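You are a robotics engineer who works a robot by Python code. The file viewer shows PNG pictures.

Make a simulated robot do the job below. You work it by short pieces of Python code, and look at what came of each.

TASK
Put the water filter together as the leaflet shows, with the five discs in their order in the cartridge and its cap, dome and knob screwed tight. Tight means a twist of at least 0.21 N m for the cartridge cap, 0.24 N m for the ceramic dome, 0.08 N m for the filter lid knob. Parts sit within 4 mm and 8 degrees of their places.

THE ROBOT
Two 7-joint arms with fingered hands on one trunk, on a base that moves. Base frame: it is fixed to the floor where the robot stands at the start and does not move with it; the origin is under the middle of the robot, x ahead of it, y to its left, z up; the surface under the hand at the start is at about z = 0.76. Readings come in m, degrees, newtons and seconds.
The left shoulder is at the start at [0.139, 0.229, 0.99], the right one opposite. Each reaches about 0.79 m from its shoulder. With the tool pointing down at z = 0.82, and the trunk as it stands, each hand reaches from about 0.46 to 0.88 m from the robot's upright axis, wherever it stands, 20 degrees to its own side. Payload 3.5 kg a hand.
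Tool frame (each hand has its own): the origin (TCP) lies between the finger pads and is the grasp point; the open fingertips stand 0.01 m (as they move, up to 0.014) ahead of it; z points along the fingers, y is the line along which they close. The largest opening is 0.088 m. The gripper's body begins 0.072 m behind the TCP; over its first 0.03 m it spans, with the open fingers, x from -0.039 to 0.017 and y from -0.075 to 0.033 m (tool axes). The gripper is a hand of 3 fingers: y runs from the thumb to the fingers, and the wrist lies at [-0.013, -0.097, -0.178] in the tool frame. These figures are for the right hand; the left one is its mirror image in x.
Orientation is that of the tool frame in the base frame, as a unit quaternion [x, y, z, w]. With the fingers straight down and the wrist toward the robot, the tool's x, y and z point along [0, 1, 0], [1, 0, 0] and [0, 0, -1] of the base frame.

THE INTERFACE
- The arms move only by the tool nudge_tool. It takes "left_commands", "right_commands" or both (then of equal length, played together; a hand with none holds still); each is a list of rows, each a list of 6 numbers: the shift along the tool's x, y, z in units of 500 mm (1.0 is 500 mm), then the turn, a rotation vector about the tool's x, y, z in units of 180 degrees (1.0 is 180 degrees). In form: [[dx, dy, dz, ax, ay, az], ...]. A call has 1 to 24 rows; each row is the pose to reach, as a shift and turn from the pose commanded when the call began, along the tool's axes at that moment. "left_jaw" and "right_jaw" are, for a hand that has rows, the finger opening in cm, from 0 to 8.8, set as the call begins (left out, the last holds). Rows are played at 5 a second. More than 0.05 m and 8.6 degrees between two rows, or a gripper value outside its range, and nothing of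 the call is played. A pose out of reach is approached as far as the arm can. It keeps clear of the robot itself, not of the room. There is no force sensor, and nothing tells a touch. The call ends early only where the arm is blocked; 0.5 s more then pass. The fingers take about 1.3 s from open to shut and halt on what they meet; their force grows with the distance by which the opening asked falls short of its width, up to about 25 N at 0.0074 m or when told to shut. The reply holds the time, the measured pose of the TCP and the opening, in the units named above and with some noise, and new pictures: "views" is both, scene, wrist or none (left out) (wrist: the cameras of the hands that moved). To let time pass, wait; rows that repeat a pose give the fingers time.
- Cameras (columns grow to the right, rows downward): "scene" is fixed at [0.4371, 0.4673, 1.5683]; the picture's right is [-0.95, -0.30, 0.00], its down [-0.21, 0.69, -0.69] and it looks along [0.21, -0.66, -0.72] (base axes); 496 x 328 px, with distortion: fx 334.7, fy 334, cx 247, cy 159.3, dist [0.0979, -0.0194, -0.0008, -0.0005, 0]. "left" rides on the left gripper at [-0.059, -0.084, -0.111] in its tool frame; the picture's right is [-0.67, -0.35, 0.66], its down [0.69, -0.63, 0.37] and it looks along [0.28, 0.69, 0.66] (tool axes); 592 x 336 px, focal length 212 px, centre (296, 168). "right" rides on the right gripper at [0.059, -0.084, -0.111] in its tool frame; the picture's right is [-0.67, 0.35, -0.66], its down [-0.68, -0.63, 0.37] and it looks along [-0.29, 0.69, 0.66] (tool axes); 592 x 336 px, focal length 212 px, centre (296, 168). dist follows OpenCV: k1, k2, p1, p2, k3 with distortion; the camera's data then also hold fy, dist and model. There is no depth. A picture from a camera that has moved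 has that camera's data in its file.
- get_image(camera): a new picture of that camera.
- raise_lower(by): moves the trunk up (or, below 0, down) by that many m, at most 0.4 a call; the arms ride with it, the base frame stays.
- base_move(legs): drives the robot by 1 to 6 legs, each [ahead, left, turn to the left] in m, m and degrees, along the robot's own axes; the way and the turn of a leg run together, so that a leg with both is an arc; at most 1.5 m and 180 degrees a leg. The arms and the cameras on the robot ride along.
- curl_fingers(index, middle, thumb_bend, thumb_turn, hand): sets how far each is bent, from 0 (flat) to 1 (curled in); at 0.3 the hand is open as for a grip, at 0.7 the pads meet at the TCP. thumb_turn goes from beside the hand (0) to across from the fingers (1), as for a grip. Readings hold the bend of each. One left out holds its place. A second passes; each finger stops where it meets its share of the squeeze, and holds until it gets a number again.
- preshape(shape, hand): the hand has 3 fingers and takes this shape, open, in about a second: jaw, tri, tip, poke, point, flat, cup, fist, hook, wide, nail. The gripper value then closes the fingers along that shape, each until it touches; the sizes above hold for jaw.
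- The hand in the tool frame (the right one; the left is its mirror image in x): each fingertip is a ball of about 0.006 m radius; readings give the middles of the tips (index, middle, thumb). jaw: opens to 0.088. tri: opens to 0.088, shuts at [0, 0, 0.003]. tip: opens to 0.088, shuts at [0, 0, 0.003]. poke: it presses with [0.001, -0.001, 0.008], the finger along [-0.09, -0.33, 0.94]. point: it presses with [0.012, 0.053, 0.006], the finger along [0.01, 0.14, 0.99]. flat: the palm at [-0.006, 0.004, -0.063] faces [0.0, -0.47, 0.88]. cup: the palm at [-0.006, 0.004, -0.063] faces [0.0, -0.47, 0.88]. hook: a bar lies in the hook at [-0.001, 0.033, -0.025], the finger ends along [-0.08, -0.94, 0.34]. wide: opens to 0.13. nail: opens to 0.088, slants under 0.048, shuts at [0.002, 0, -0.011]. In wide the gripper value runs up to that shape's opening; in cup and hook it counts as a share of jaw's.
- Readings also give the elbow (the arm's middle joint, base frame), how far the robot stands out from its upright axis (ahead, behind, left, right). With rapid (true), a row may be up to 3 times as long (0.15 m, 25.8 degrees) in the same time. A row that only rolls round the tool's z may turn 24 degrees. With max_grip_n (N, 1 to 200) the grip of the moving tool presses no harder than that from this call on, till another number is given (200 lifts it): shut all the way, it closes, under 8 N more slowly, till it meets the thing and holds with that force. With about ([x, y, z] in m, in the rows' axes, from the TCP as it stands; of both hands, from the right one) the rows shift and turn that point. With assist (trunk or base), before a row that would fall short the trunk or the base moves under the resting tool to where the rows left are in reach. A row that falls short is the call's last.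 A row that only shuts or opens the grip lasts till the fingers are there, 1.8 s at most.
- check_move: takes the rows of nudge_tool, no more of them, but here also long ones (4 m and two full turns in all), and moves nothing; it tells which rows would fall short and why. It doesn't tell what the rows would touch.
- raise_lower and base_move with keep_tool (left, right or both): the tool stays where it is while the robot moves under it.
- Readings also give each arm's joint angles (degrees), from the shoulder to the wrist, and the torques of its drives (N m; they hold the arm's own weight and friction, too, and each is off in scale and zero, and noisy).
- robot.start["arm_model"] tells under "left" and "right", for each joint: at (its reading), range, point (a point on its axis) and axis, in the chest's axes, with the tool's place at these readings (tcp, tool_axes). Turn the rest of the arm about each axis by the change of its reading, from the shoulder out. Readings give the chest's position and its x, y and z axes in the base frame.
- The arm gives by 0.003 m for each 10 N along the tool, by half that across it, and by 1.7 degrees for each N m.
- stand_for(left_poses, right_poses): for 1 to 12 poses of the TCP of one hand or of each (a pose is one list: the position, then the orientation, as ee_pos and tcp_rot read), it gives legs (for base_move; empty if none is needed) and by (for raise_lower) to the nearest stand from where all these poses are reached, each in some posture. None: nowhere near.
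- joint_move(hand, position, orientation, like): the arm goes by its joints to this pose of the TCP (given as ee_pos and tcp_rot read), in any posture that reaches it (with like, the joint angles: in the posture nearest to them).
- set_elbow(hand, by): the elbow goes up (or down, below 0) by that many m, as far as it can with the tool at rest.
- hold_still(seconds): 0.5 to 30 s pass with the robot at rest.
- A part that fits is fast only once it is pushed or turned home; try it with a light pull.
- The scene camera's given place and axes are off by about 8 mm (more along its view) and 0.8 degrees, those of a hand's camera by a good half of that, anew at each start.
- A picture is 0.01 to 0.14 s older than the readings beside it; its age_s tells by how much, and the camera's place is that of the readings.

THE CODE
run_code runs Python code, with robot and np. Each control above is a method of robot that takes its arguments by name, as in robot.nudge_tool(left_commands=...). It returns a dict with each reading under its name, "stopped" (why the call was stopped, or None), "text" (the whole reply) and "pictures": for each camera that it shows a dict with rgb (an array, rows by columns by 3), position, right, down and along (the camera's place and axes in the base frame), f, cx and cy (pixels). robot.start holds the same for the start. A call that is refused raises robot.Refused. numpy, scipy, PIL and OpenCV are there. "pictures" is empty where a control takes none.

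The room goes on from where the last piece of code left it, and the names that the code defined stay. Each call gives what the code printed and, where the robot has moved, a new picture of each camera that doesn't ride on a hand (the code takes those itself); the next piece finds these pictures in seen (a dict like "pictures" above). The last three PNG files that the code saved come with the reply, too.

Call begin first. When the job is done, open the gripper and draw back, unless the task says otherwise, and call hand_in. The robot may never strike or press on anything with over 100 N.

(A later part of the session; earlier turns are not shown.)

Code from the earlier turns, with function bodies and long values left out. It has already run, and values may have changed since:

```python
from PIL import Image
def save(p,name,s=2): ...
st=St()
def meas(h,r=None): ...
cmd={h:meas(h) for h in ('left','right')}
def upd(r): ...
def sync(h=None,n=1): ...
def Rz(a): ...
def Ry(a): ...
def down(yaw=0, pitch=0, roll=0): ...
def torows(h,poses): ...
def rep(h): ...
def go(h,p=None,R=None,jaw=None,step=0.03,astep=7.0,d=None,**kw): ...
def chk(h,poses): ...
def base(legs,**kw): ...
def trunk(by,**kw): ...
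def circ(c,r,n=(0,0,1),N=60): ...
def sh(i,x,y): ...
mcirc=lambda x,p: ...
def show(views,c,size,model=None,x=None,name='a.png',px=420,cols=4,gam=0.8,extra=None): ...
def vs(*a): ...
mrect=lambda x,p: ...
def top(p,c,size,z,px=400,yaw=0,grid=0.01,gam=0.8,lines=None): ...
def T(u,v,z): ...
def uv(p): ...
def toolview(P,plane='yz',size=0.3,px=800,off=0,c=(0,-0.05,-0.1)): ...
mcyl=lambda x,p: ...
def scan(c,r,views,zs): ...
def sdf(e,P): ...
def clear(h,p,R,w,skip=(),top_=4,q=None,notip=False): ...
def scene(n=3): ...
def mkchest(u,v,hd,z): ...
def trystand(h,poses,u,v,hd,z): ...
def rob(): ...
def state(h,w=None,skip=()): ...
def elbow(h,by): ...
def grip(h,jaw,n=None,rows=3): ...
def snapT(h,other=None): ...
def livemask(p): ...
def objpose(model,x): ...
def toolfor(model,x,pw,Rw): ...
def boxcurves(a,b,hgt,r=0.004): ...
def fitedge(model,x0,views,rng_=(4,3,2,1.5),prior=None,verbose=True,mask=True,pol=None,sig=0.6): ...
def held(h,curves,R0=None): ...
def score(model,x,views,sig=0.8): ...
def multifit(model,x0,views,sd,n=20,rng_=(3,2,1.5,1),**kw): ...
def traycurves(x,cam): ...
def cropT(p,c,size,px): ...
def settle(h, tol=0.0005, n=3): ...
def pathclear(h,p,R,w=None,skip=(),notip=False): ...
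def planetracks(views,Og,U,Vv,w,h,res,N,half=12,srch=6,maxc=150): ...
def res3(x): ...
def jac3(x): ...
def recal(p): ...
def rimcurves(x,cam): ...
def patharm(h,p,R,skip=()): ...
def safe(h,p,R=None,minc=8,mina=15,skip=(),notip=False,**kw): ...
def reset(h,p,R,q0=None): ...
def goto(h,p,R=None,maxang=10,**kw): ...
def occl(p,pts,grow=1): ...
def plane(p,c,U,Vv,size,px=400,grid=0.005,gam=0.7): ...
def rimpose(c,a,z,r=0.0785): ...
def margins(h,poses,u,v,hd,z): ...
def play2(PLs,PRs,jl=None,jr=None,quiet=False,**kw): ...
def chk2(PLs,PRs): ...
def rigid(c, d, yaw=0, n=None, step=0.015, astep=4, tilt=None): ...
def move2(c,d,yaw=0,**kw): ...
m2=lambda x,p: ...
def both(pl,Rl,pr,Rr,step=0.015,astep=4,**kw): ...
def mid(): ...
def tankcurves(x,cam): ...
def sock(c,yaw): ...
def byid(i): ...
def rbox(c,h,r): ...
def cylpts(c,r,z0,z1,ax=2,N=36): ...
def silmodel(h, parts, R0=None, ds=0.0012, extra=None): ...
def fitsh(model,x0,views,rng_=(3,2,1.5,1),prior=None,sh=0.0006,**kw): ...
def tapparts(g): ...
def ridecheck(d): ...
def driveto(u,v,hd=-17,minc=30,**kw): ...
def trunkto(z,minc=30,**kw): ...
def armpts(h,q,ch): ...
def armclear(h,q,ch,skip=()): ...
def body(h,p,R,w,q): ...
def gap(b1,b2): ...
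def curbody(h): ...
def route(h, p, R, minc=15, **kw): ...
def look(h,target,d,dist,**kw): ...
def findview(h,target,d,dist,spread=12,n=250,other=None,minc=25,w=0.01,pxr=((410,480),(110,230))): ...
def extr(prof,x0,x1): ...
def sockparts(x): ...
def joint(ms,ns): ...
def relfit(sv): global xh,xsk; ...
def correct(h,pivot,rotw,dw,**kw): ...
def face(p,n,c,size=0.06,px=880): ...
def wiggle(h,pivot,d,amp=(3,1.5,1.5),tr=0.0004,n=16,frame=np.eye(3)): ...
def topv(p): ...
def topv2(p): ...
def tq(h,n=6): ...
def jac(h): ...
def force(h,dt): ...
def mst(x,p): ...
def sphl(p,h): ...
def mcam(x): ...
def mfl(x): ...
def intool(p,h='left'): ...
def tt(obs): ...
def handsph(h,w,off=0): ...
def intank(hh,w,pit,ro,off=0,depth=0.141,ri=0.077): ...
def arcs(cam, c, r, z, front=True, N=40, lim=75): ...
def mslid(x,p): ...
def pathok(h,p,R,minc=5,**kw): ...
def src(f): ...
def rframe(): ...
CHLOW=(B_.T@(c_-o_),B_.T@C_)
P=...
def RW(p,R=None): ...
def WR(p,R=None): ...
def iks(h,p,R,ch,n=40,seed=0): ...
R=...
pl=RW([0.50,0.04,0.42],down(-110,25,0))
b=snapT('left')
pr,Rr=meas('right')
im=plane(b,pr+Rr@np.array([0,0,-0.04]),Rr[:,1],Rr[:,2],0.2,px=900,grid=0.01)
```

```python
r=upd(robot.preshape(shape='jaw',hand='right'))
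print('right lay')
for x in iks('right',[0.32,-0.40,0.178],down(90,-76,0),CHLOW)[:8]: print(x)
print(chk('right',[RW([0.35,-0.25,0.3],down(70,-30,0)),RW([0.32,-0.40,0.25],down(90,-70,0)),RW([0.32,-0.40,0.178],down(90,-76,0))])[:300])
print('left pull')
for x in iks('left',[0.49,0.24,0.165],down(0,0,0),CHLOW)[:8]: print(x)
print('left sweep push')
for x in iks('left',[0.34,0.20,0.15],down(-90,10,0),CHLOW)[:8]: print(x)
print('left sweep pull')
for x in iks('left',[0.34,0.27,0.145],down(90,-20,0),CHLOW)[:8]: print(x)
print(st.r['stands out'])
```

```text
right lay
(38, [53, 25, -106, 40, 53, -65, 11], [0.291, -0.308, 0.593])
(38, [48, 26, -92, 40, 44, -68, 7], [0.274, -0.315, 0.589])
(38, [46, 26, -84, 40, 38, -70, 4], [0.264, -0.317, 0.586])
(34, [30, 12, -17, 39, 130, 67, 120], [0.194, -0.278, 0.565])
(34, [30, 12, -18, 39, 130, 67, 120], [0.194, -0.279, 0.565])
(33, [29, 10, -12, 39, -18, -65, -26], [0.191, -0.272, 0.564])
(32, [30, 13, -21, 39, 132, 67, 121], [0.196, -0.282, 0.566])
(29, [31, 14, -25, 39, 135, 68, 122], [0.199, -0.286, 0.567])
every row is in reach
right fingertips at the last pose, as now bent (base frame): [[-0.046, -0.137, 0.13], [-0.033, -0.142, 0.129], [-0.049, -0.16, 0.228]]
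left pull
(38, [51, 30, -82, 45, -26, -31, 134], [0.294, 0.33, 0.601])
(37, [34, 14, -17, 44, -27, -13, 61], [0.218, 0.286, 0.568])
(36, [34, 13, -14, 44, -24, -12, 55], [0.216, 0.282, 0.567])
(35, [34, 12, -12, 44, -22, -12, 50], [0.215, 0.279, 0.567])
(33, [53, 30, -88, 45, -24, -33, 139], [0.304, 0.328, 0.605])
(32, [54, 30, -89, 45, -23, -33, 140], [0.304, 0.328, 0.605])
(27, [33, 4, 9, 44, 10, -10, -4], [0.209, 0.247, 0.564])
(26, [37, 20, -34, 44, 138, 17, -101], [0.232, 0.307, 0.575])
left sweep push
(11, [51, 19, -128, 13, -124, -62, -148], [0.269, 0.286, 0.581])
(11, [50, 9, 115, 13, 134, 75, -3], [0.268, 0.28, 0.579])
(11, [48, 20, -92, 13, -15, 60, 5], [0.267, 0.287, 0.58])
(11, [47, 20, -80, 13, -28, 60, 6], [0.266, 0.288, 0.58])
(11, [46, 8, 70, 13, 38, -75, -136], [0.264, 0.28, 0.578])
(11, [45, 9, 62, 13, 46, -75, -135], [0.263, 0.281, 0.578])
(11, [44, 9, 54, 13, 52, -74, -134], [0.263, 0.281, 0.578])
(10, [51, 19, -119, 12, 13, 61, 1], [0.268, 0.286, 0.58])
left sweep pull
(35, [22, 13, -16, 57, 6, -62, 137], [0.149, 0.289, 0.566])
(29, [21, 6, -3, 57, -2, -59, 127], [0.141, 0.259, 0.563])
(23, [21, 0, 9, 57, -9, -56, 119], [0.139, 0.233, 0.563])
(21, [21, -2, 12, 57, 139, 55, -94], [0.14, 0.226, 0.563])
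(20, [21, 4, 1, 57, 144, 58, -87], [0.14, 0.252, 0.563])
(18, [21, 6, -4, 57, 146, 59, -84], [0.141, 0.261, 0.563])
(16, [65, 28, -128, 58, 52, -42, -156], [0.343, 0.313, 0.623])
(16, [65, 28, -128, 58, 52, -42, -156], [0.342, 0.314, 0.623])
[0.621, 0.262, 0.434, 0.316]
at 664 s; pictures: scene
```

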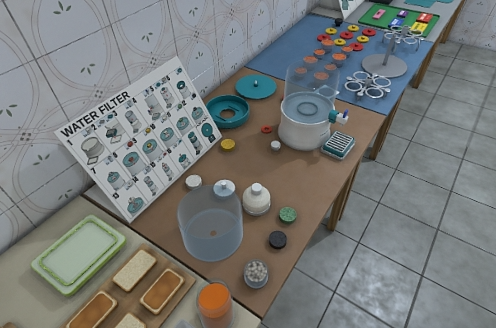

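```python
for h,W in (('left',[RW([0.42,0.25,0.36],down(-60,0,0)),RW([0.35,0.36,0.30],down(-20,-20,0)),RW([0.15,0.42,0.28],down(0,-28,0))]),('right',[RW([0.35,-0.36,0.30],down(10,-15,0)),RW([0.15,-0.42,0.28],down(0,-28,0))])):
    t=chk(h,W); print(t[:200])
    if t.startswith('every row'):
        for w_ in W: go(h,*w_)
print(st.r['stands out'],WR(st.r['left_elbow']),WR(st.r['right_elbow']))
im=cropT(byid(150),T(0.585,0.054,0.012),0.12,600) if byid(150) is not None else None
Image.fromarray(im if not isinstance(im,tuple) else im[0]).save('a.png')
```

```text
every row is in reach
left fingertips at the last pose, as now bent (base frame): [[0.042, 0.68, 0.274], [0.046, 0.693, 0.274], [0.024, 0.691, 0.284]]
left p [0.2444 0.445  0.3607] err mm [0.2 0.8 0.7] deg 0.2 w 0.0099 q [27.3, 67.3, -45.1, 106.8, 68.6, -25.2, -20.3] t 665.8
left p [0.21   0.5703 0.3   ] err mm [0.1 0.3 0. ] deg 0.3 w 0.0099 q [7.3, 55.3, -24.1, 100.6, 45.5, -45.4, 24.8] t 668.2
left p [0.0356 0.6875 0.282 ] err mm [-1.  1.  2.] deg 0.6 w 0.0099 q [-19.9, 50.4, -15.8, 97.9, 34.4, -30.3, 31.4] t 670.0
every row is in reach
right fingertips at the last pose, as now bent (base frame): [[-0.171, -0.125, 0.256], [-0.174, -0.139, 0.255], [-0.256, -0.104, 0.304]]
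right p [-0.0046 -0.1192  0.3015] err mm [-1.6 -1.4  1.5] deg 0.4 w 0.0856 q [1.4, 48.9, -17.3, 101.9, 35.7, -42.5, 32.3] t 672.2
right p [-0.2139 -0.1167  0.2814] err mm [-2.1 -0.7  1.4] deg 0.2 w 0.0856 q [-19.9, 50.0, -15.9, 97.6, 33.9, -30.3, 31.9] t 674.0
[0.396, 0.263, 0.536, 0.534] [0.0018 0.4635 0.7327] [ 0.0026 -0.4691  0.7336]
Traceback (most recent call last):
  File "code130", line 8, in <module>
    Image.fromarray(im if not isinstance(im,tuple) else im[0]).save('a.png')
    ~~~~~~~~~~~~~~~^^^^^^^^^^^^^^^^^^^^^^^^^^^^^^^^^^^^^^^^^^^
AttributeError: 'function' object has no attribute '__array_interface__'
at 674 s; pictures: scene
```

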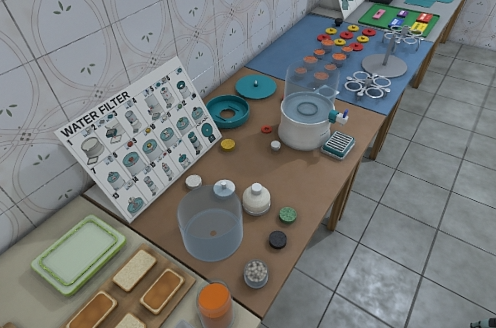

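```python
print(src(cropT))
W=[RW([0.35,-0.36,0.30],down(10,-15,0)),RW([0.48,-0.35,0.55],down(60,0,0)),RW([0.50,-0.33,0.75],down(110,30,0))]
t=chk('right',W); print(t[:300])
if t.startswith('every row'):
    for w_ in W: go('right',*w_)
a=snapT('right'); save(a,'r.png',2)
o_,B_=rframe()
Image.fromarray(plane(a,RW([0.2,0,0.95]),B_[:,0],np.array([0,0,-1.]),0.8,px=800,grid=0.05)).save('a.png')
```

```text
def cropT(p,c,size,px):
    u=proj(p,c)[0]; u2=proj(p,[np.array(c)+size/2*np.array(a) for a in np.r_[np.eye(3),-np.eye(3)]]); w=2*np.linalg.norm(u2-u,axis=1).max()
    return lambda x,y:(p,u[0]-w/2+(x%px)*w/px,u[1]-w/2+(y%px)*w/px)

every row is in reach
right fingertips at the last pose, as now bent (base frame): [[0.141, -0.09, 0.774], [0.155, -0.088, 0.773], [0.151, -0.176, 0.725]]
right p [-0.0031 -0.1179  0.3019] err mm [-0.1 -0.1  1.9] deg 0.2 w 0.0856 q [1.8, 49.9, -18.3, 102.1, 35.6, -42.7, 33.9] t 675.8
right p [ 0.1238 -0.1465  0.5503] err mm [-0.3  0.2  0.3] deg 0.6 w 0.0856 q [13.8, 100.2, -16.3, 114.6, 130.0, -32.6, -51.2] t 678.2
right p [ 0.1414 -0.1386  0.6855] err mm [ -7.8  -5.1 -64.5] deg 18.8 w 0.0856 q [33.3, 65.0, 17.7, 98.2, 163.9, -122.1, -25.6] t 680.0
at 680 s; pictures: scene, r.png, a.png
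```

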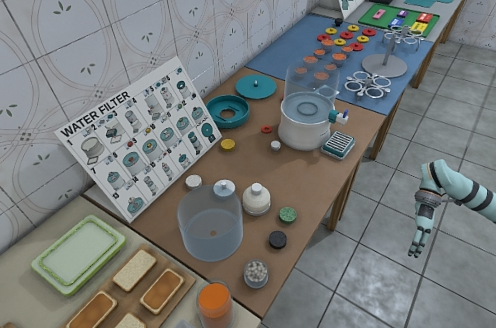

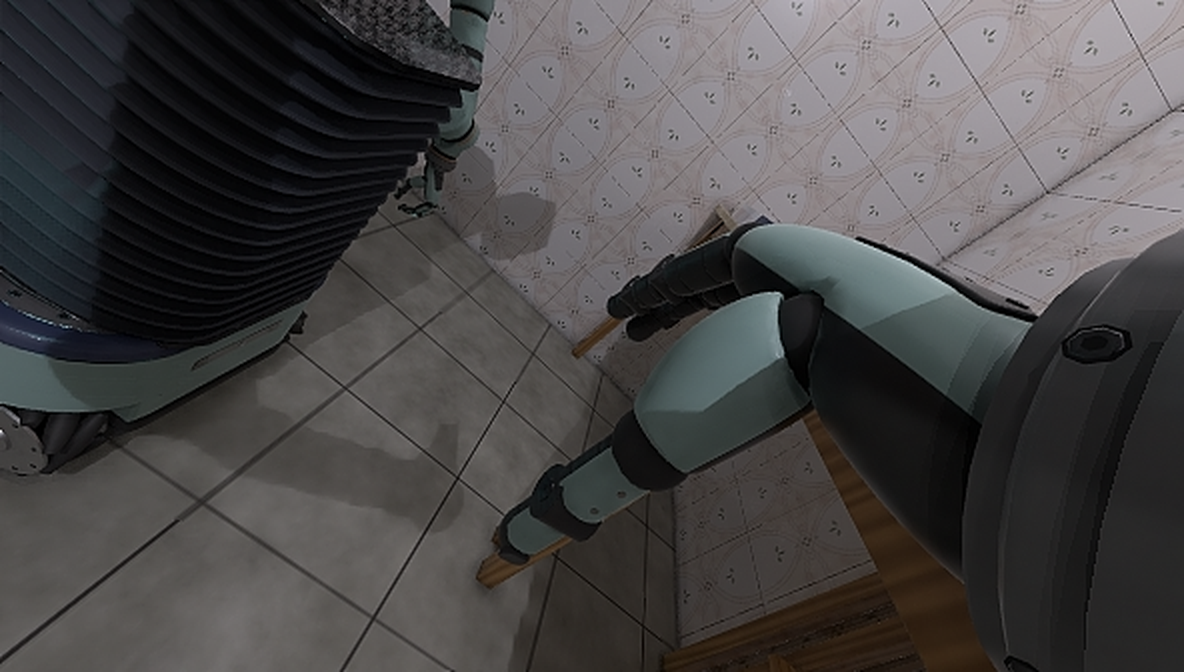

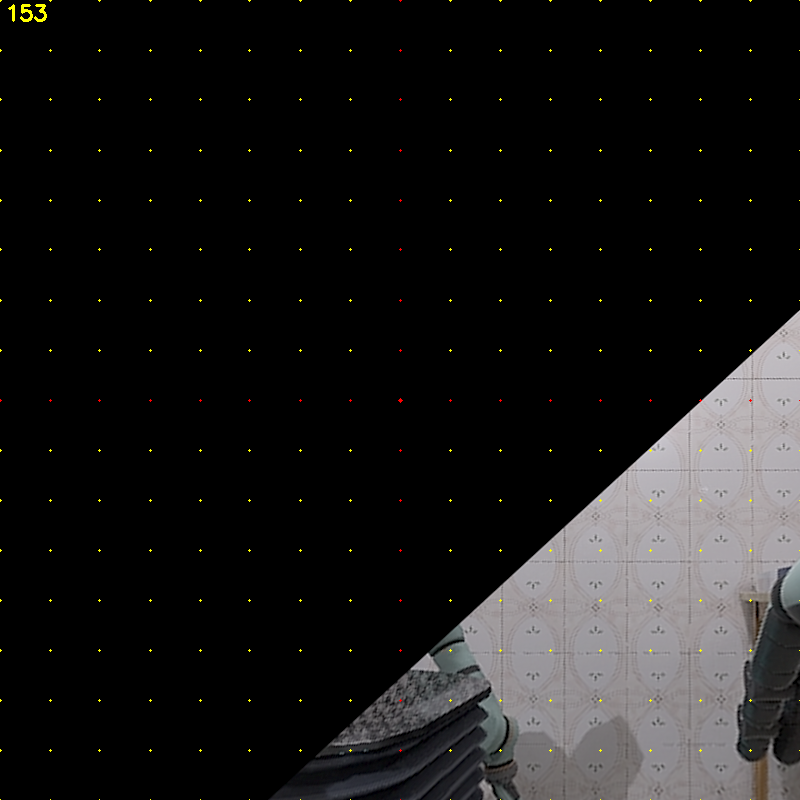

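```python
def play(h,poses,jaw=None,quiet=False,**kw):
    ok=True
    for i in range(0,len(poses),24):
        ch=poses[i:i+24]
        a={h+'_commands':torows(h,ch)}
        if jaw is not None and i==0: a[h+'_jaw']=float(jaw)
        r=upd(robot.nudge_tool(**a,**kw))
        cmd[h]=(ch[-1][0].copy(),ch[-1][1].copy())
        short=[l for l in r['text'].split('\n') if 'out of reach' in l or 'fell short' in l or 'falls short' in l]
        if r['stopped'] or short:
            print('STOPPED',r['stopped'],short); rep(h); cmd[h]=meas(h); ok=False; break
    if not quiet and ok: rep(h)
    return ok
r=upd(robot.hold_still(seconds=0.5)); cmd['right']=meas('right'); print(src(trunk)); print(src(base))
go('right',*RW([0.46,-0.35,0.55],down(40,0,0)))
go('left',*RW([0.42,0.36,0.50],down(-20,-10,0)))
r=upd(robot.raise_lower(by=0.36)); print(r['text'])
for h in cmd: cmd[h]=meas(h)
```

```text
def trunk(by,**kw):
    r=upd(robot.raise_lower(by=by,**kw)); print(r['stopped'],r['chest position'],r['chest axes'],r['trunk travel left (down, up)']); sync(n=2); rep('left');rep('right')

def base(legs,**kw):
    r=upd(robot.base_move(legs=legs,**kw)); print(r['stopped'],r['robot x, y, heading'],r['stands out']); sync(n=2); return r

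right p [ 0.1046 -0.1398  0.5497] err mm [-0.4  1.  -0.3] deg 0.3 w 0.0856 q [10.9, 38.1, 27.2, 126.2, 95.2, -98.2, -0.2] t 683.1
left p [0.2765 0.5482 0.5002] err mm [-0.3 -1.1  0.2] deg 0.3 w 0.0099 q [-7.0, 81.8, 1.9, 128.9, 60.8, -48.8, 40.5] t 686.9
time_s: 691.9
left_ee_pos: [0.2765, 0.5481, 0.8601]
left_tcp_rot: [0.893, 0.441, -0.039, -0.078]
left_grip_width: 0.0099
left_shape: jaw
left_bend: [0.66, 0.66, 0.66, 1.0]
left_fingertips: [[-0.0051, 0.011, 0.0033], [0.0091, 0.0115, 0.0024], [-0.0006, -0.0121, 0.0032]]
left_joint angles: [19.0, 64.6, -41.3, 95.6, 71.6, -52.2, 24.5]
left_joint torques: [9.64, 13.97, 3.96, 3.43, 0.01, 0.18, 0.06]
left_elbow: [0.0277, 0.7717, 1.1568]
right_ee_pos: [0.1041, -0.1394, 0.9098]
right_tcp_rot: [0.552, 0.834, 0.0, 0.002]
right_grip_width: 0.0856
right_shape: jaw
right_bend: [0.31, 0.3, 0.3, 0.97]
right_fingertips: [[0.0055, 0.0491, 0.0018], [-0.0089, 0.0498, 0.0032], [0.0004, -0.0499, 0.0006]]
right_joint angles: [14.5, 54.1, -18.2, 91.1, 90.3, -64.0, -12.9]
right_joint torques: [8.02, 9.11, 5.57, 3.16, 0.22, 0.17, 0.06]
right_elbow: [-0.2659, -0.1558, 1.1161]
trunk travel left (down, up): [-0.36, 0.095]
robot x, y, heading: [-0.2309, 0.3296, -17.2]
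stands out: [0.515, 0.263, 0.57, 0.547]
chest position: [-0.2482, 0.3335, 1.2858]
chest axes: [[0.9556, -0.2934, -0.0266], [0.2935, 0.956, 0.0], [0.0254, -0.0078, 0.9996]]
at 692 s; pictures: scene
```

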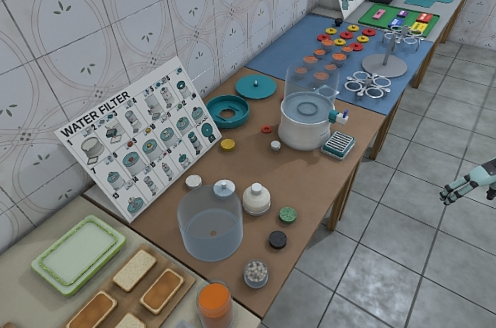

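```python
def mkchest(u,v,hd,z):
    zz=[0.885,0.971,1.1465,1.191,1.286,1.303,1.38]
    x=np.interp(z,zz,[0.129,0.0884,0.017,0.003,-0.018,-0.021,-0.025]); pit=np.interp(z,zz,[30.9,22.5,8.2,5.5,1.5,1.1,0])
    return T(u,v,0)+Rz(hd)@np.array([x,0,z]),Rz(hd)@Ry(pit)
BL=np.array([0.7514,-0.6493,0.78])
for st_ in [(0.12,-0.25,-17,1.05),(0.13,-0.30,-17,1.10),(0.13,-0.30,-17,1.0),(0.13,-0.35,-17,1.05)]:
    trystand('right',[(BL,down(-10,0,0)),(BL,down(-10,10,0)),(BL+[0,0,0.1],down(-10,10,0))],*st_)
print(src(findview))
```

```text
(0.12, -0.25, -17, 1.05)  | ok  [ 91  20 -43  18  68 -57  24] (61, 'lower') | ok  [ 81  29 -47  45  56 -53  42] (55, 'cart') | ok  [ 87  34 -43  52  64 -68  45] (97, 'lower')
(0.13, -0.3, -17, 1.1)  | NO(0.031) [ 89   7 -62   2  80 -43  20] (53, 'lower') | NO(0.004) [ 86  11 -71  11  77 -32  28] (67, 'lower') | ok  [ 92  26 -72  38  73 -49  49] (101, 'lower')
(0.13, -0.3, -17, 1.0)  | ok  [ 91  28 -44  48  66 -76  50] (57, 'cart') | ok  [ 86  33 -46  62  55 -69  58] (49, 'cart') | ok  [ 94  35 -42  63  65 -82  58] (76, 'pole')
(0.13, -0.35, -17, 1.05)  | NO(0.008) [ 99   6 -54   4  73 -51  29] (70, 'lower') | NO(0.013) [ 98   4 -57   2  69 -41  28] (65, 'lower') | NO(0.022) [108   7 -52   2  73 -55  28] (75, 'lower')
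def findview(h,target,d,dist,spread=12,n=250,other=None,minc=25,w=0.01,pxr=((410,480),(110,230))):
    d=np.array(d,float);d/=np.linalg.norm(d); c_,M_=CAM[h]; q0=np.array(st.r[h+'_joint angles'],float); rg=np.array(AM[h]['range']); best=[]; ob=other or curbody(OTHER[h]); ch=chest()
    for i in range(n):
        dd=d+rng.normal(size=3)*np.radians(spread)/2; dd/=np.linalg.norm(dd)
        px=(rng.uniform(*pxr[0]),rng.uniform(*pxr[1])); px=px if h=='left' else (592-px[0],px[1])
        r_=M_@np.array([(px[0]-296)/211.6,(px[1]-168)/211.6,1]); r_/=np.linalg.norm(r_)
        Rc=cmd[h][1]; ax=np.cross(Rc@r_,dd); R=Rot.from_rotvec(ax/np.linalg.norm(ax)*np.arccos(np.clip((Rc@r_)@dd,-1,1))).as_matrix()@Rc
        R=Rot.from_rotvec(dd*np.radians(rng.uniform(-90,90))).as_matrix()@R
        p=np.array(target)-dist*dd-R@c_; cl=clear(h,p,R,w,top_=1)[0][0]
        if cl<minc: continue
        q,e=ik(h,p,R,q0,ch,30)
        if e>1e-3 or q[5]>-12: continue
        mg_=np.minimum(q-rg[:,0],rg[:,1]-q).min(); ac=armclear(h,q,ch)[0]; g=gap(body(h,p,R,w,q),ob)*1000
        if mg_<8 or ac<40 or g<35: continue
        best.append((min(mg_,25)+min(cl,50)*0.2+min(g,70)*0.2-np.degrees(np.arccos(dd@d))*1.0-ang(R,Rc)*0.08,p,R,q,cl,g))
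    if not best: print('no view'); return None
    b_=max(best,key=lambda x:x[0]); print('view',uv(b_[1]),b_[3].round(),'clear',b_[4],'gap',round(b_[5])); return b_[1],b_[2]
at 692 s; pictures: none, as the robot has not moved
```

```python
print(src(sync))
reset('right',*RW([0.48,-0.28,1.20],down(5,0,0)))
reset('left',*RW([0.48,0.25,1.20],down(-30,0,0)))
trunkto(1.10)
state('left');state('right')
```

```text
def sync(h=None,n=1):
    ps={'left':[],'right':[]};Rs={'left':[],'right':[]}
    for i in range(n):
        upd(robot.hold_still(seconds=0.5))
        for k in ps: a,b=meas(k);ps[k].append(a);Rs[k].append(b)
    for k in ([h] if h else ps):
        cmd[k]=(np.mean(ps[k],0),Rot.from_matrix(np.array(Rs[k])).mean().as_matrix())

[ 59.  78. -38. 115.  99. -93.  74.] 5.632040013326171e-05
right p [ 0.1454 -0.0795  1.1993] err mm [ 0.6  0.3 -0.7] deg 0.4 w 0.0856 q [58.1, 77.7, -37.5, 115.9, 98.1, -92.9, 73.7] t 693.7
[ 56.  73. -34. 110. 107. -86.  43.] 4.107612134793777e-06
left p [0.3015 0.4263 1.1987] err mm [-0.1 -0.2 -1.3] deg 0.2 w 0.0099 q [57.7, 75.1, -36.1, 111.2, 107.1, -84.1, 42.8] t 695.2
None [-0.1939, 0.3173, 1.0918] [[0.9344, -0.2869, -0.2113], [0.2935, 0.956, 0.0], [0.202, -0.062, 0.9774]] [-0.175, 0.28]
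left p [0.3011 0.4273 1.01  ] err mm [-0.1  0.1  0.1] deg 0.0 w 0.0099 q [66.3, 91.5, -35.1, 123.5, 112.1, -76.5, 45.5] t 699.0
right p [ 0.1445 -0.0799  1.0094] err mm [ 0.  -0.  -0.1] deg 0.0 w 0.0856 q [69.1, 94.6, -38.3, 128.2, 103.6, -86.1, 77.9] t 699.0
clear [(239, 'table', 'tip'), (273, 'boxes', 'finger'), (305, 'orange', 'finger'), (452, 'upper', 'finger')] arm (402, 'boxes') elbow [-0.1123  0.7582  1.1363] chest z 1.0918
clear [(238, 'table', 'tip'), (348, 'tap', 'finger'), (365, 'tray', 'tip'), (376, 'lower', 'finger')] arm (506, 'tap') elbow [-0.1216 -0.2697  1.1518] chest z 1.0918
at 699 s; pictures: scene
```

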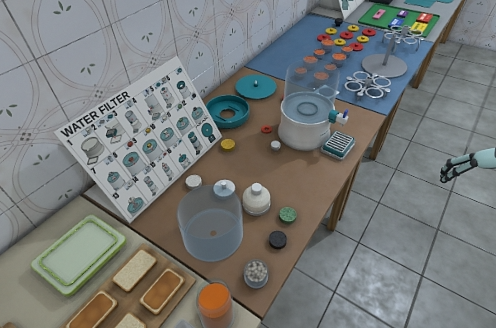

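```python
go('right',d=[0,0,0.05]); go('left',d=[0,0,0.05])
driveto(-0.15,-0.24); driveto(0.125,-0.24)
trunkto(1.04)
state('left');state('right')
a=look('right',[0.7514,-0.6493,0.78],T(0.75,0.1,-0.65),0.24)
if a is not None: save(a,'r.png',2)
```

```text
right p [ 0.1443 -0.0792  1.0587] err mm [-0.1  0.6 -0.9] deg 0.1 w 0.0856 q [76.8, 94.2, -37.1, 124.3, 113.5, -94.2, 77.8] t 699.8
left p [0.3012 0.4261 1.0603] err mm [ 0.  -1.1  0.4] deg 0.0 w 0.0099 q [74.4, 91.3, -34.5, 119.8, 120.9, -84.8, 47.1] t 700.8
None [-0.2135, -0.1876, -17.0] [0.542, 0.263, 0.574, 0.579]
robot [ -0.149  -0.242 -17.   ]
None [0.0525, -0.2673, -16.8] [0.544, 0.245, 0.575, 0.579]
robot [  0.128  -0.24  -16.8  ]
None [0.1105, -0.2823, 1.0366] [[0.9156, -0.2807, -0.2879], [0.2931, 0.9561, 0.0], [0.2753, -0.0844, 0.9577]] [-0.121, 0.334]
left p [ 0.5854 -0.1664  1.0081] err mm [ 0.1 -0.  -0.2] deg 0.0 w 0.0099 q [76.1, 96.6, -30.2, 123.6, 124.1, -84.6, 48.4] t 711.0
right p [ 0.429  -0.6736  1.0057] err mm [ 0.1 -0.  -0.2] deg 0.0 w 0.0856 q [78.4, 99.6, -32.3, 128.0, 117.1, -94.0, 78.9] t 711.0
clear [(164, 'dome', 'tip'), (171, 'lower', 'finger'), (181, 'upper', 'tip'), (215, 'stand', 'tip')] arm (188, 'orange') elbow [0.3413 0.2747 1.1033] chest z 1.0336
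clear [(156, 'cart', 'tip'), (161, 'lower', 'finger'), (197, 'pole', 'tip'), (199, 'stand', 'tip')] arm (108, 'pole') elbow [ 0.3293 -0.7527  1.1124] chest z 1.0336
view [ 0.8786 -0.4287  0.9266] [ 81.  52. -49.  89.  48. -65.   0.] clear 67 gap 378
right p [ 0.7154 -0.6662  0.9287] err mm [0.5 0.7 2.1] deg 0.2 w 0.0856 q [79.6, 51.3, -46.9, 90.4, 47.6, -66.5, 0.0] t 714.5
at 715 s; pictures: scene, r.png
```

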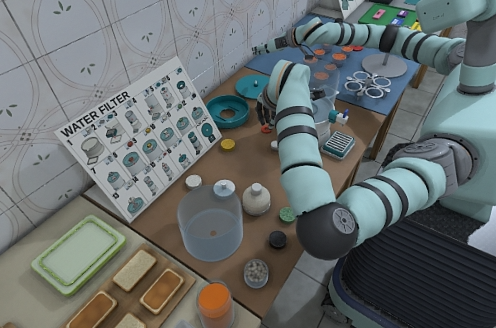

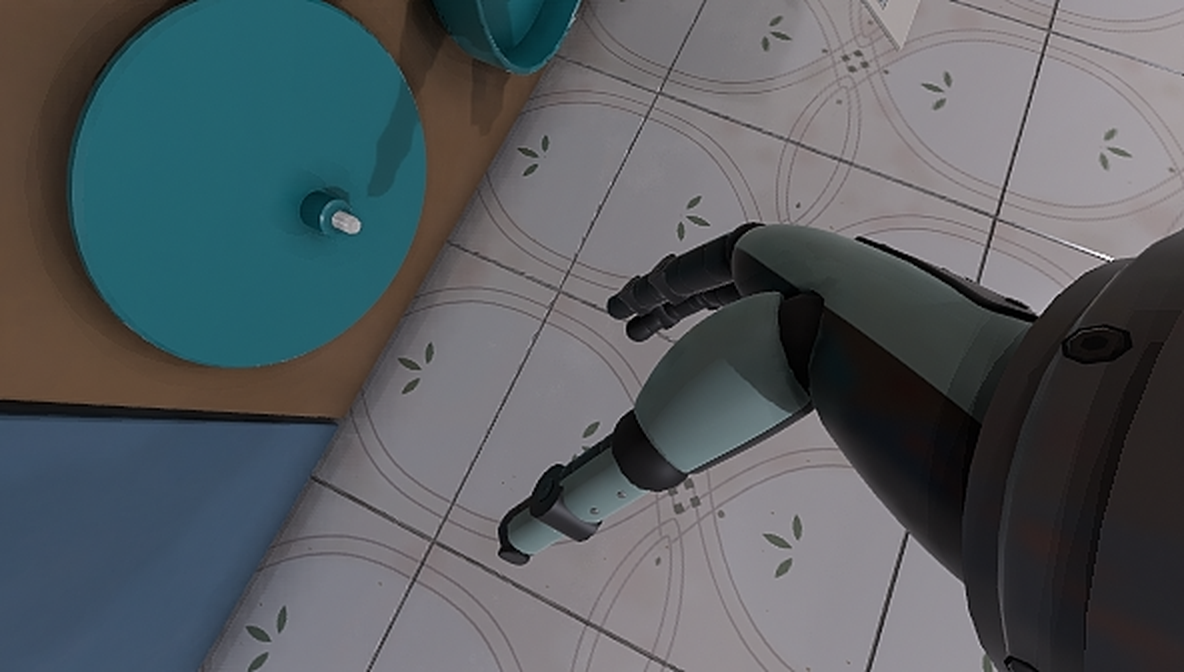

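```python
a1=a
a2=look('right',[0.7514,-0.6493,0.78],T(0.85,0.35,-0.45),0.22)
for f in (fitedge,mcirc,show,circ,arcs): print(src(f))
def sidev(p,c,size,px=500,grid=0.005):
    d=np.array(c)-np.array(p['position']); d[2]=0; d/=np.linalg.norm(d); U=np.cross(d,[0,0,1.])
    return plane(p,c,U,np.array([0,0,-1.]),size,px,grid)
c=np.array([0.7514,-0.6493,0.78])
ims=[sidev(p,c,0.06) for p in (a1,a2) if p is not None]
ims2=[top(p,c[:2],0.2,0.771,px=500) for p in (a1,a2) if p is not None]
Image.fromarray(np.vstack([np.hstack(ims),np.hstack(ims2)])).save('a.png')
if a2 is not None: save(a2,'r.png',2)
```

```text
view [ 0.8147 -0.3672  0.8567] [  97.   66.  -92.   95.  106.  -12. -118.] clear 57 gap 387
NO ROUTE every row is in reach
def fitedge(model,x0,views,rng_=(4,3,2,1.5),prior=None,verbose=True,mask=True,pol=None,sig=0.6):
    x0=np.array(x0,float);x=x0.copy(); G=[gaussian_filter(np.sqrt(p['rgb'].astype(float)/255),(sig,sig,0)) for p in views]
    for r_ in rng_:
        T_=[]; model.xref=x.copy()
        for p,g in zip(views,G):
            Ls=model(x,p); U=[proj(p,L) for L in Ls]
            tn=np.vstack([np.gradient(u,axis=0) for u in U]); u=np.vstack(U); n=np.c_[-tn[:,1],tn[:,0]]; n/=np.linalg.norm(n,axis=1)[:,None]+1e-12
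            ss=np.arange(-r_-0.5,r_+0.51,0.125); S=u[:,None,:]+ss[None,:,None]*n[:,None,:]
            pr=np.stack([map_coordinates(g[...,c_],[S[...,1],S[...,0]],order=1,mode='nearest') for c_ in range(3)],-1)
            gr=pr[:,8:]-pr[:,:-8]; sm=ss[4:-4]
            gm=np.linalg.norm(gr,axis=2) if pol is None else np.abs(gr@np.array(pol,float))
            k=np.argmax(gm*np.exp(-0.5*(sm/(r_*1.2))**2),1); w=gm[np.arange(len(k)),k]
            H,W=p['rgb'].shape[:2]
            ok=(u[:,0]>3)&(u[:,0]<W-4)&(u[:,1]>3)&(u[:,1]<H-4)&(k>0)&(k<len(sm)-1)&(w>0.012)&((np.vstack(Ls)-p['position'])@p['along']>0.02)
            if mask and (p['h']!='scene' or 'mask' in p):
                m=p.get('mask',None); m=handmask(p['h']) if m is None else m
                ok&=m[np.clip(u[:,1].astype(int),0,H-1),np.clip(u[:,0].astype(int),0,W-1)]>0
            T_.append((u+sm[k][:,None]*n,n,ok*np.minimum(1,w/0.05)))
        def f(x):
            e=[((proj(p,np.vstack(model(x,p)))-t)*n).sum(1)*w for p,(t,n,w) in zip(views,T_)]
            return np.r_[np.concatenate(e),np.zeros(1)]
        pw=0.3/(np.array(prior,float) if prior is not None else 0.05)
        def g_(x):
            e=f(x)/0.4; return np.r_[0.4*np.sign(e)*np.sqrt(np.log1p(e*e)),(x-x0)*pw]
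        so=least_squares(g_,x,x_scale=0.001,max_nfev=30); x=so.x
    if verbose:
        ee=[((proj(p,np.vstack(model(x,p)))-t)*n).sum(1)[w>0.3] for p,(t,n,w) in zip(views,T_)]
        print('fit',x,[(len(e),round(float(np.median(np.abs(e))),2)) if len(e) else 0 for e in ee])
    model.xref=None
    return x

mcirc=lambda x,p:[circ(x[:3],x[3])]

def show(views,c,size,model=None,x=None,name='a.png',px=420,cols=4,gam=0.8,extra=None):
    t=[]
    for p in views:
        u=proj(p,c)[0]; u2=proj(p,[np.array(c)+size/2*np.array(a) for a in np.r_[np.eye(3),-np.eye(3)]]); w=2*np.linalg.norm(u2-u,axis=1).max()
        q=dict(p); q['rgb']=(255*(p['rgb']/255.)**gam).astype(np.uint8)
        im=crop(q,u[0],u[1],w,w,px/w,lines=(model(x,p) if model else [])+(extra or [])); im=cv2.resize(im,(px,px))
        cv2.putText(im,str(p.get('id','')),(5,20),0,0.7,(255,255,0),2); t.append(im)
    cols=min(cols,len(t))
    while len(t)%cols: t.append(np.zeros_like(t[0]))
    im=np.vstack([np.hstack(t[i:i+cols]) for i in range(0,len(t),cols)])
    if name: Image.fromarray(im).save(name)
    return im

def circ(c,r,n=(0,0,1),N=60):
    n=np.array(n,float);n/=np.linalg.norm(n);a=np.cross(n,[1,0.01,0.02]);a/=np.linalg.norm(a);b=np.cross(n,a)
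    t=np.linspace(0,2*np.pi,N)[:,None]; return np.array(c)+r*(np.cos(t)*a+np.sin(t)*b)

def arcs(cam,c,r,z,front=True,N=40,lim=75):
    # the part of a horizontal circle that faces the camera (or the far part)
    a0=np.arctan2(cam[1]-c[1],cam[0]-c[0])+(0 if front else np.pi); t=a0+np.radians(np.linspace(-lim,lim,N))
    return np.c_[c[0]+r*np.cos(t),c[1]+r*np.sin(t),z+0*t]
at 715 s; pictures: scene, a.png
```

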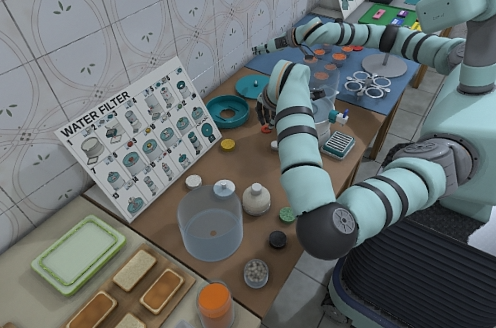

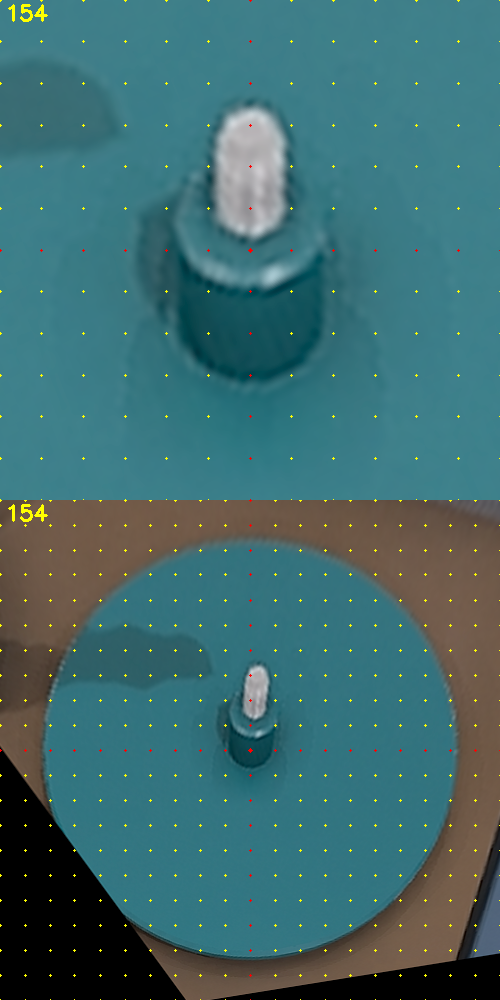

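```python
Rb=down(-12,3,0); cB=np.array([0.7514,-0.6493,0.0])+Rb[:,0]*0.0015
print(chk('right',[(np.r_[cB[:2],0.84],Rb),(np.r_[cB[:2],0.78],Rb)])[:200])
route('right',np.r_[cB[:2],0.825],Rb,jaw=3.6)
state('right')
a=snapT('right')
mboss=lambda x,p:[circ([x[0],x[1],x[2]],0.083),circ([x[0],x[1],x[2]+0.012],0.009)]
x=fitedge(mboss,[0.7514,-0.6493,0.771],[a],prior=[0.01,0.01,0.001])
show([a],[0.7514,-0.6493,0.78],0.09,mboss,x,px=800)
```

```text
every row is in reach
right fingertips at the last pose, as now bent (base frame): [[0.801, -0.652, 0.783], [0.799, -0.666, 0.782], [0.703, -0.637, 0.779]]
right p [ 0.7534 -0.6473  0.8259] err mm [1.7 0.5 0.9] deg 0.3 w 0.0359 q [83.6, 29.7, -32.7, 50.8, 59.6, -76.8, 44.2] t 717.7
clear [(55, 'table', 'tip'), (101, 'lower', 'cam'), (101, 'wall', 'finger'), (114, 'collar', 'tip')] arm (73, 'cart') elbow [ 0.5347 -0.5232  0.9563] chest z 1.0354
fit [ 0.752  -0.6479  0.7719] [(89, 0.13)]
at 718 s; pictures: scene, a.png
```

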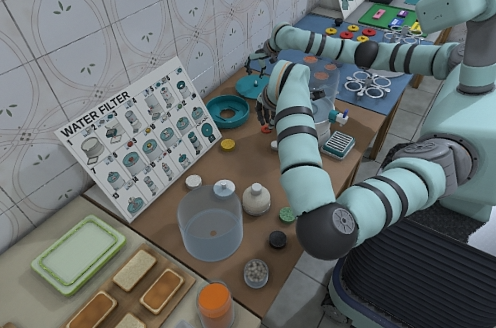

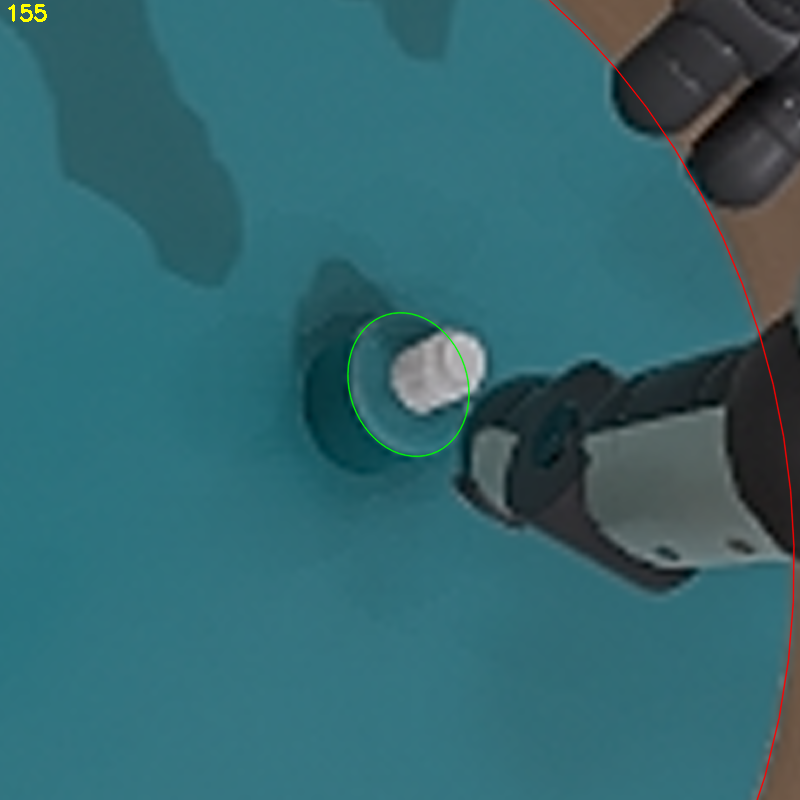

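```python
pm,_=meas('right'); tgt=np.r_[x[:2],0]+Rb[:,0]*0.0015
go('right',d=[tgt[0]-pm[0],tgt[1]-pm[1],0.786-pm[2]],step=0.012)
for i in range(3): go('right',d=[0,0,-0.002])
grip('right',0,n=14,rows=4)
go('right',d=[0,0,0.014],step=0.005)
for i in range(3):
    r=upd(robot.hold_still(seconds=1.5)); print(r['right_grip_width'],r['right_fingertips'])
a=snapT('right'); save(a,'r.png',2)
```

```text
right p [ 0.7511 -0.6466  0.7874] err mm [0.4 0.8 2.1] deg 0.2 w 0.0359 q [80.6, 28.4, -33.8, 49.3, 56.6, -71.5, 42.8] t 720.1
right p [ 0.7518 -0.6463  0.7869] err mm [1.1 1.1 3.6] deg 0.2 w 0.0359 q [80.6, 28.3, -33.8, 49.0, 56.5, -71.2, 42.6] t 720.7
right p [ 0.7509 -0.6478  0.7833] err mm [ 0.2 -0.4  2. ] deg 0.2 w 0.0359 q [80.5, 28.2, -33.8, 48.7, 56.4, -70.8, 42.4] t 721.2
right p [ 0.7507 -0.6458  0.7835] err mm [0.  1.6 4.2] deg 0.2 w 0.0359 q [80.4, 28.2, -33.9, 48.8, 56.3, -70.7, 42.5] t 721.6
right p [ 0.7507 -0.6458  0.783 ] err mm [0.  1.6 3.7] deg 0.2 w 0.0102 q [80.4, 28.2, -33.9, 48.7, 56.3, -70.7, 42.4] t 723.7
   tips [[0.0056, 0.0098, 0.0025], [-0.0086, 0.0095, 0.004], [0.0006, -0.0124, 0.0026]] bend [0.67, 0.66, 0.63, 1.0]
right p [ 0.7504 -0.6462  0.7968] err mm [-0.3  1.2  3.5] deg 0.2 w 0.0087 q [81.0, 28.8, -33.2, 50.3, 57.2, -73.1, 43.4] t 724.8
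0.0001 [[0.004, 0.0014, 0.0031], [-0.0086, 0.0004, 0.0026], [-0.0016, -0.003, 0.0026]]
0.0001 [[0.0047, 0.001, 0.0031], [-0.0086, 0.0004, 0.0026], [-0.0016, -0.003, 0.0026]]
0.0001 [[0.0047, 0.001, 0.0031], [-0.0086, 0.0004, 0.0026], [-0.0016, -0.003, 0.0026]]
at 730 s; pictures: scene, r.png
```

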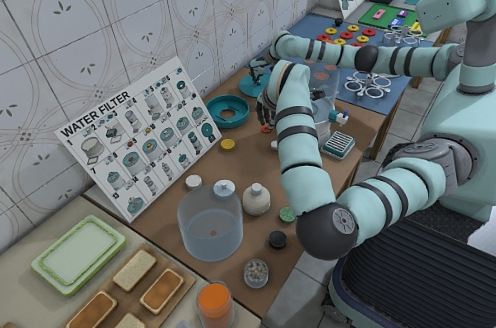

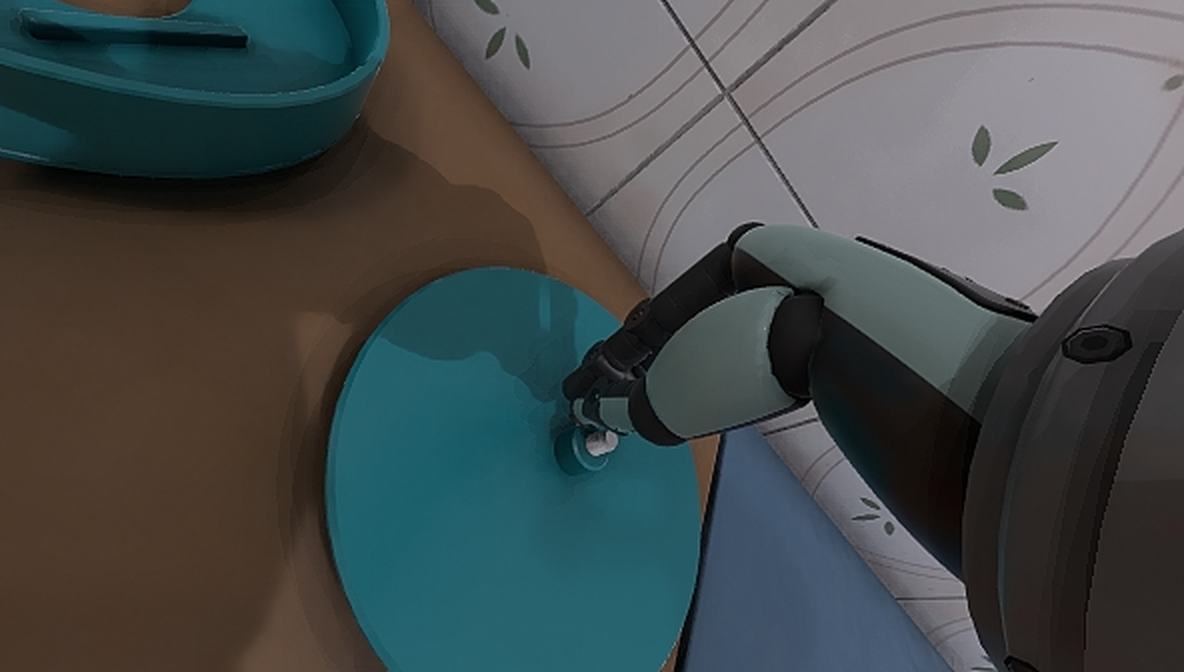

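```python
aS=a
xs=fitedge(mboss,[0.745,-0.665,0.7719],[aS],rng_=(10,6,4,2,1.5),prior=[0.03,0.03,0.001])
def tipc(p,h=None):
    h=h or p['h']; P,R=p['T'][h]; out=[]
    for t in p['tips'][h]:
        c=P+R@t; out.append(circ(c,0.006,c-p['position']))
    return out
a155=byid(155)
im1=show([aS],cmd['right'][0],0.07,mboss,xs,px=700,extra=tipc(aS),name=None)
im2=show([a155],a155['T']['right'][0],0.07,mboss,x,px=700,extra=tipc(a155),name=None)
Image.fromarray(np.hstack([im1,im2])).save('a.png')
P,R=aS['T']['right']; print('boss in tool',R.T@(xs-P), 'moved',xs-x)
grip('right',3.6,n=200)
```

```text
fit [ 0.747  -0.6605  0.7732] [(45, 0.63)]
Traceback (most recent call last):
  File "code139", line 11, in <module>
    im2=show([a155],a155['T']['right'][0],0.07,mboss,x,px=700,extra=tipc(a155),name=None)
                    ~~~~^^^^^
KeyError: 'T'
at 730 s; pictures: none, as the robot has not moved
```

```python
show([aS],cmd['right'][0],0.07,mboss,xs,px=900,extra=tipc(aS))
P,R=aS['T']['right']; print('boss in tool',R.T@(xs-P), 'moved',xs-x)
go('right',d=[0,0,0.02])
grip('right',3.6,n=200)
```

```text
boss in tool [-0.0148 -0.0016  0.023 ] moved [-0.005  -0.0127  0.0013]
right p [ 0.7498 -0.6463  0.8158] err mm [-0.9  1.1  2.5] deg 0.2 w 0.0001 q [82.1, 29.5, -32.3, 51.7, 58.5, -76.2, 44.3] t 730.4
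right p [ 0.7501 -0.6466  0.8155] err mm [-0.6  0.8  2.2] deg 0.2 w 0.0351 q [82.1, 29.5, -32.3, 51.6, 58.5, -76.2, 44.3] t 732.0
   tips [[0.005, 0.0245, 0.003], [-0.0099, 0.024, 0.0029], [-0.0002, -0.0256, 0.0026]] bend [0.54, 0.54, 0.55, 1.0]
at 732 s; pictures: scene, a.png
```

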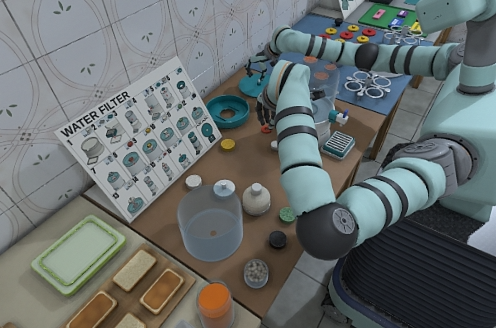

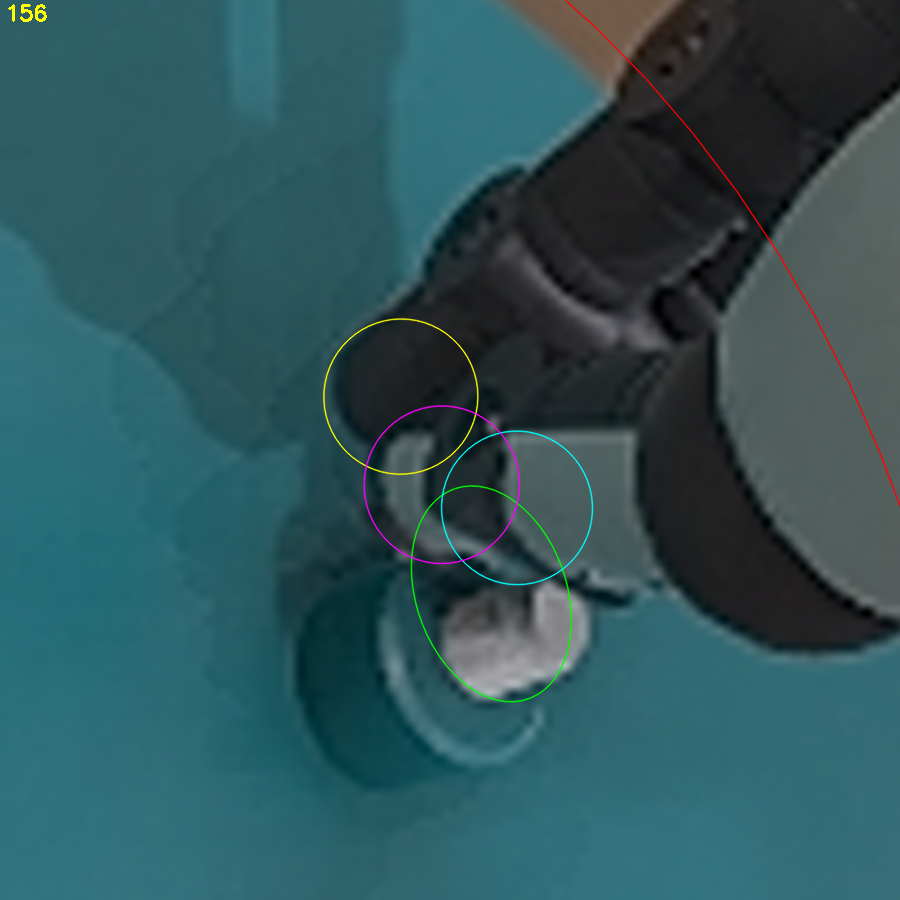

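```python
go('right',d=[-0.010,-0.012,0.008])
a=snapT('right')
x=fitedge(mboss,[0.739,-0.660,0.772],[a],rng_=(10,6,4,2,1.5),prior=[0.03,0.03,0.003])
im1=show([a],x+[0,0,0.01],0.09,mboss,x,px=700,extra=tipc(a),name=None)
Image.fromarray(im1).save('a.png')
```

```text
right p [ 0.7403 -0.659   0.8238] err mm [-0.4  0.4  2.5] deg 0.3 w 0.0351 q [81.2, 33.1, -33.2, 56.4, 61.6, -78.5, 46.0] t 732.8
fit [ 0.7413 -0.6596  0.7709] [(95, 0.23)]
at 733 s; pictures: scene, a.png
```

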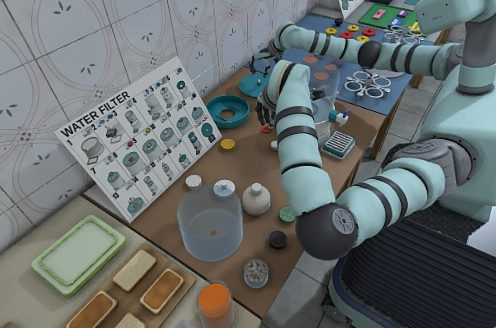

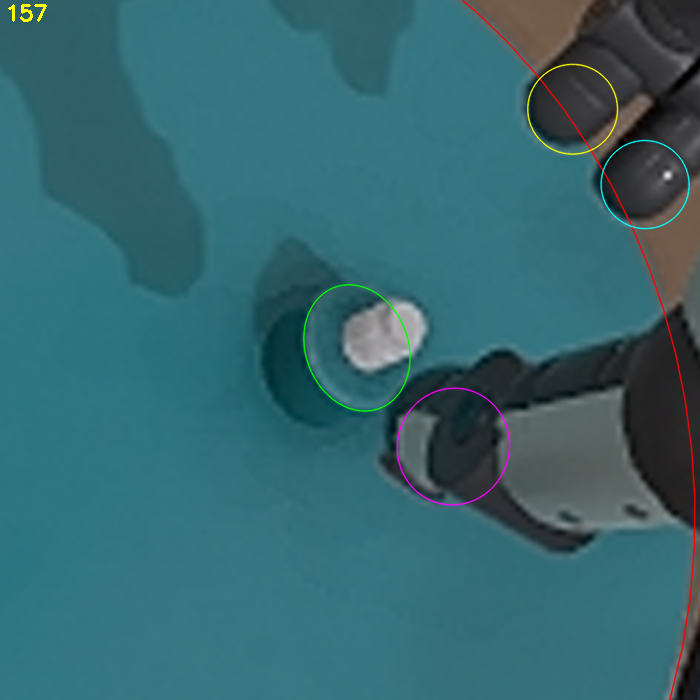

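```python
def avg(h,n=4):
    P=[];Tq=[];W=[]
    for i in range(n):
        r=upd(robot.hold_still(seconds=0.5)); P.append(meas(h)[0]); Tq.append(r[h+'_joint torques']); W.append(r[h+'_grip_width'])
    return np.mean(P,0),np.mean(Tq,0),np.mean(W)
def probe(h,d,n,thr=2.5,na=2,verbose=True):
    d=np.array(d,float); u=d/np.linalg.norm(d); p0,t0,_=avg(h,na+1); e0=(cmd[h][0]-p0)@u
    for i in range(n):
        go(h,d=d,quiet=True); p,t,w=avg(h,na); e=((cmd[h][0]-p)@u-e0)*1000; F=force(h,t-t0)
        if verbose: print('  p',p.round(4),'lag %.1f'%e,'F',F.round(1),'w %.4f'%w)
        if e>thr: return True
    return False
pm,_=meas('right'); tgt=np.r_[x[:2],0]+Rb[:,0]*0.002
go('right',d=[tgt[0]-pm[0],tgt[1]-pm[1],0.787-pm[2]],step=0.012)
probe('right',[0,0,-0.0015],9,thr=1.8)
a=snapT('right')
show([a],x+[0,0,0.01],0.07,mboss,x,px=900,extra=tipc(a))
```

```text
right p [ 0.742  -0.6559  0.7863] err mm [-0.2  2.   1.7] deg 0.2 w 0.0351 q [79.1, 31.2, -34.3, 53.5, 58.4, -72.8, 44.0] t 734.5
  p [ 0.7421 -0.6569  0.7868] lag 1.8 F [ 0.2 -0.  -0.1] w 0.0351
  p [ 0.7412 -0.6567  0.7846] lag 1.2 F [ 0.3  0.  -0.2] w 0.0351
  p [ 0.7428 -0.6564  0.7831] lag 1.1 F [-0.   0.3 -2. ] w 0.0354
  p [ 0.7426 -0.6565  0.7829] lag 2.4 F [ 0.4 -0.3 -3.9] w 0.0365
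at 742 s; pictures: scene, a.png
```

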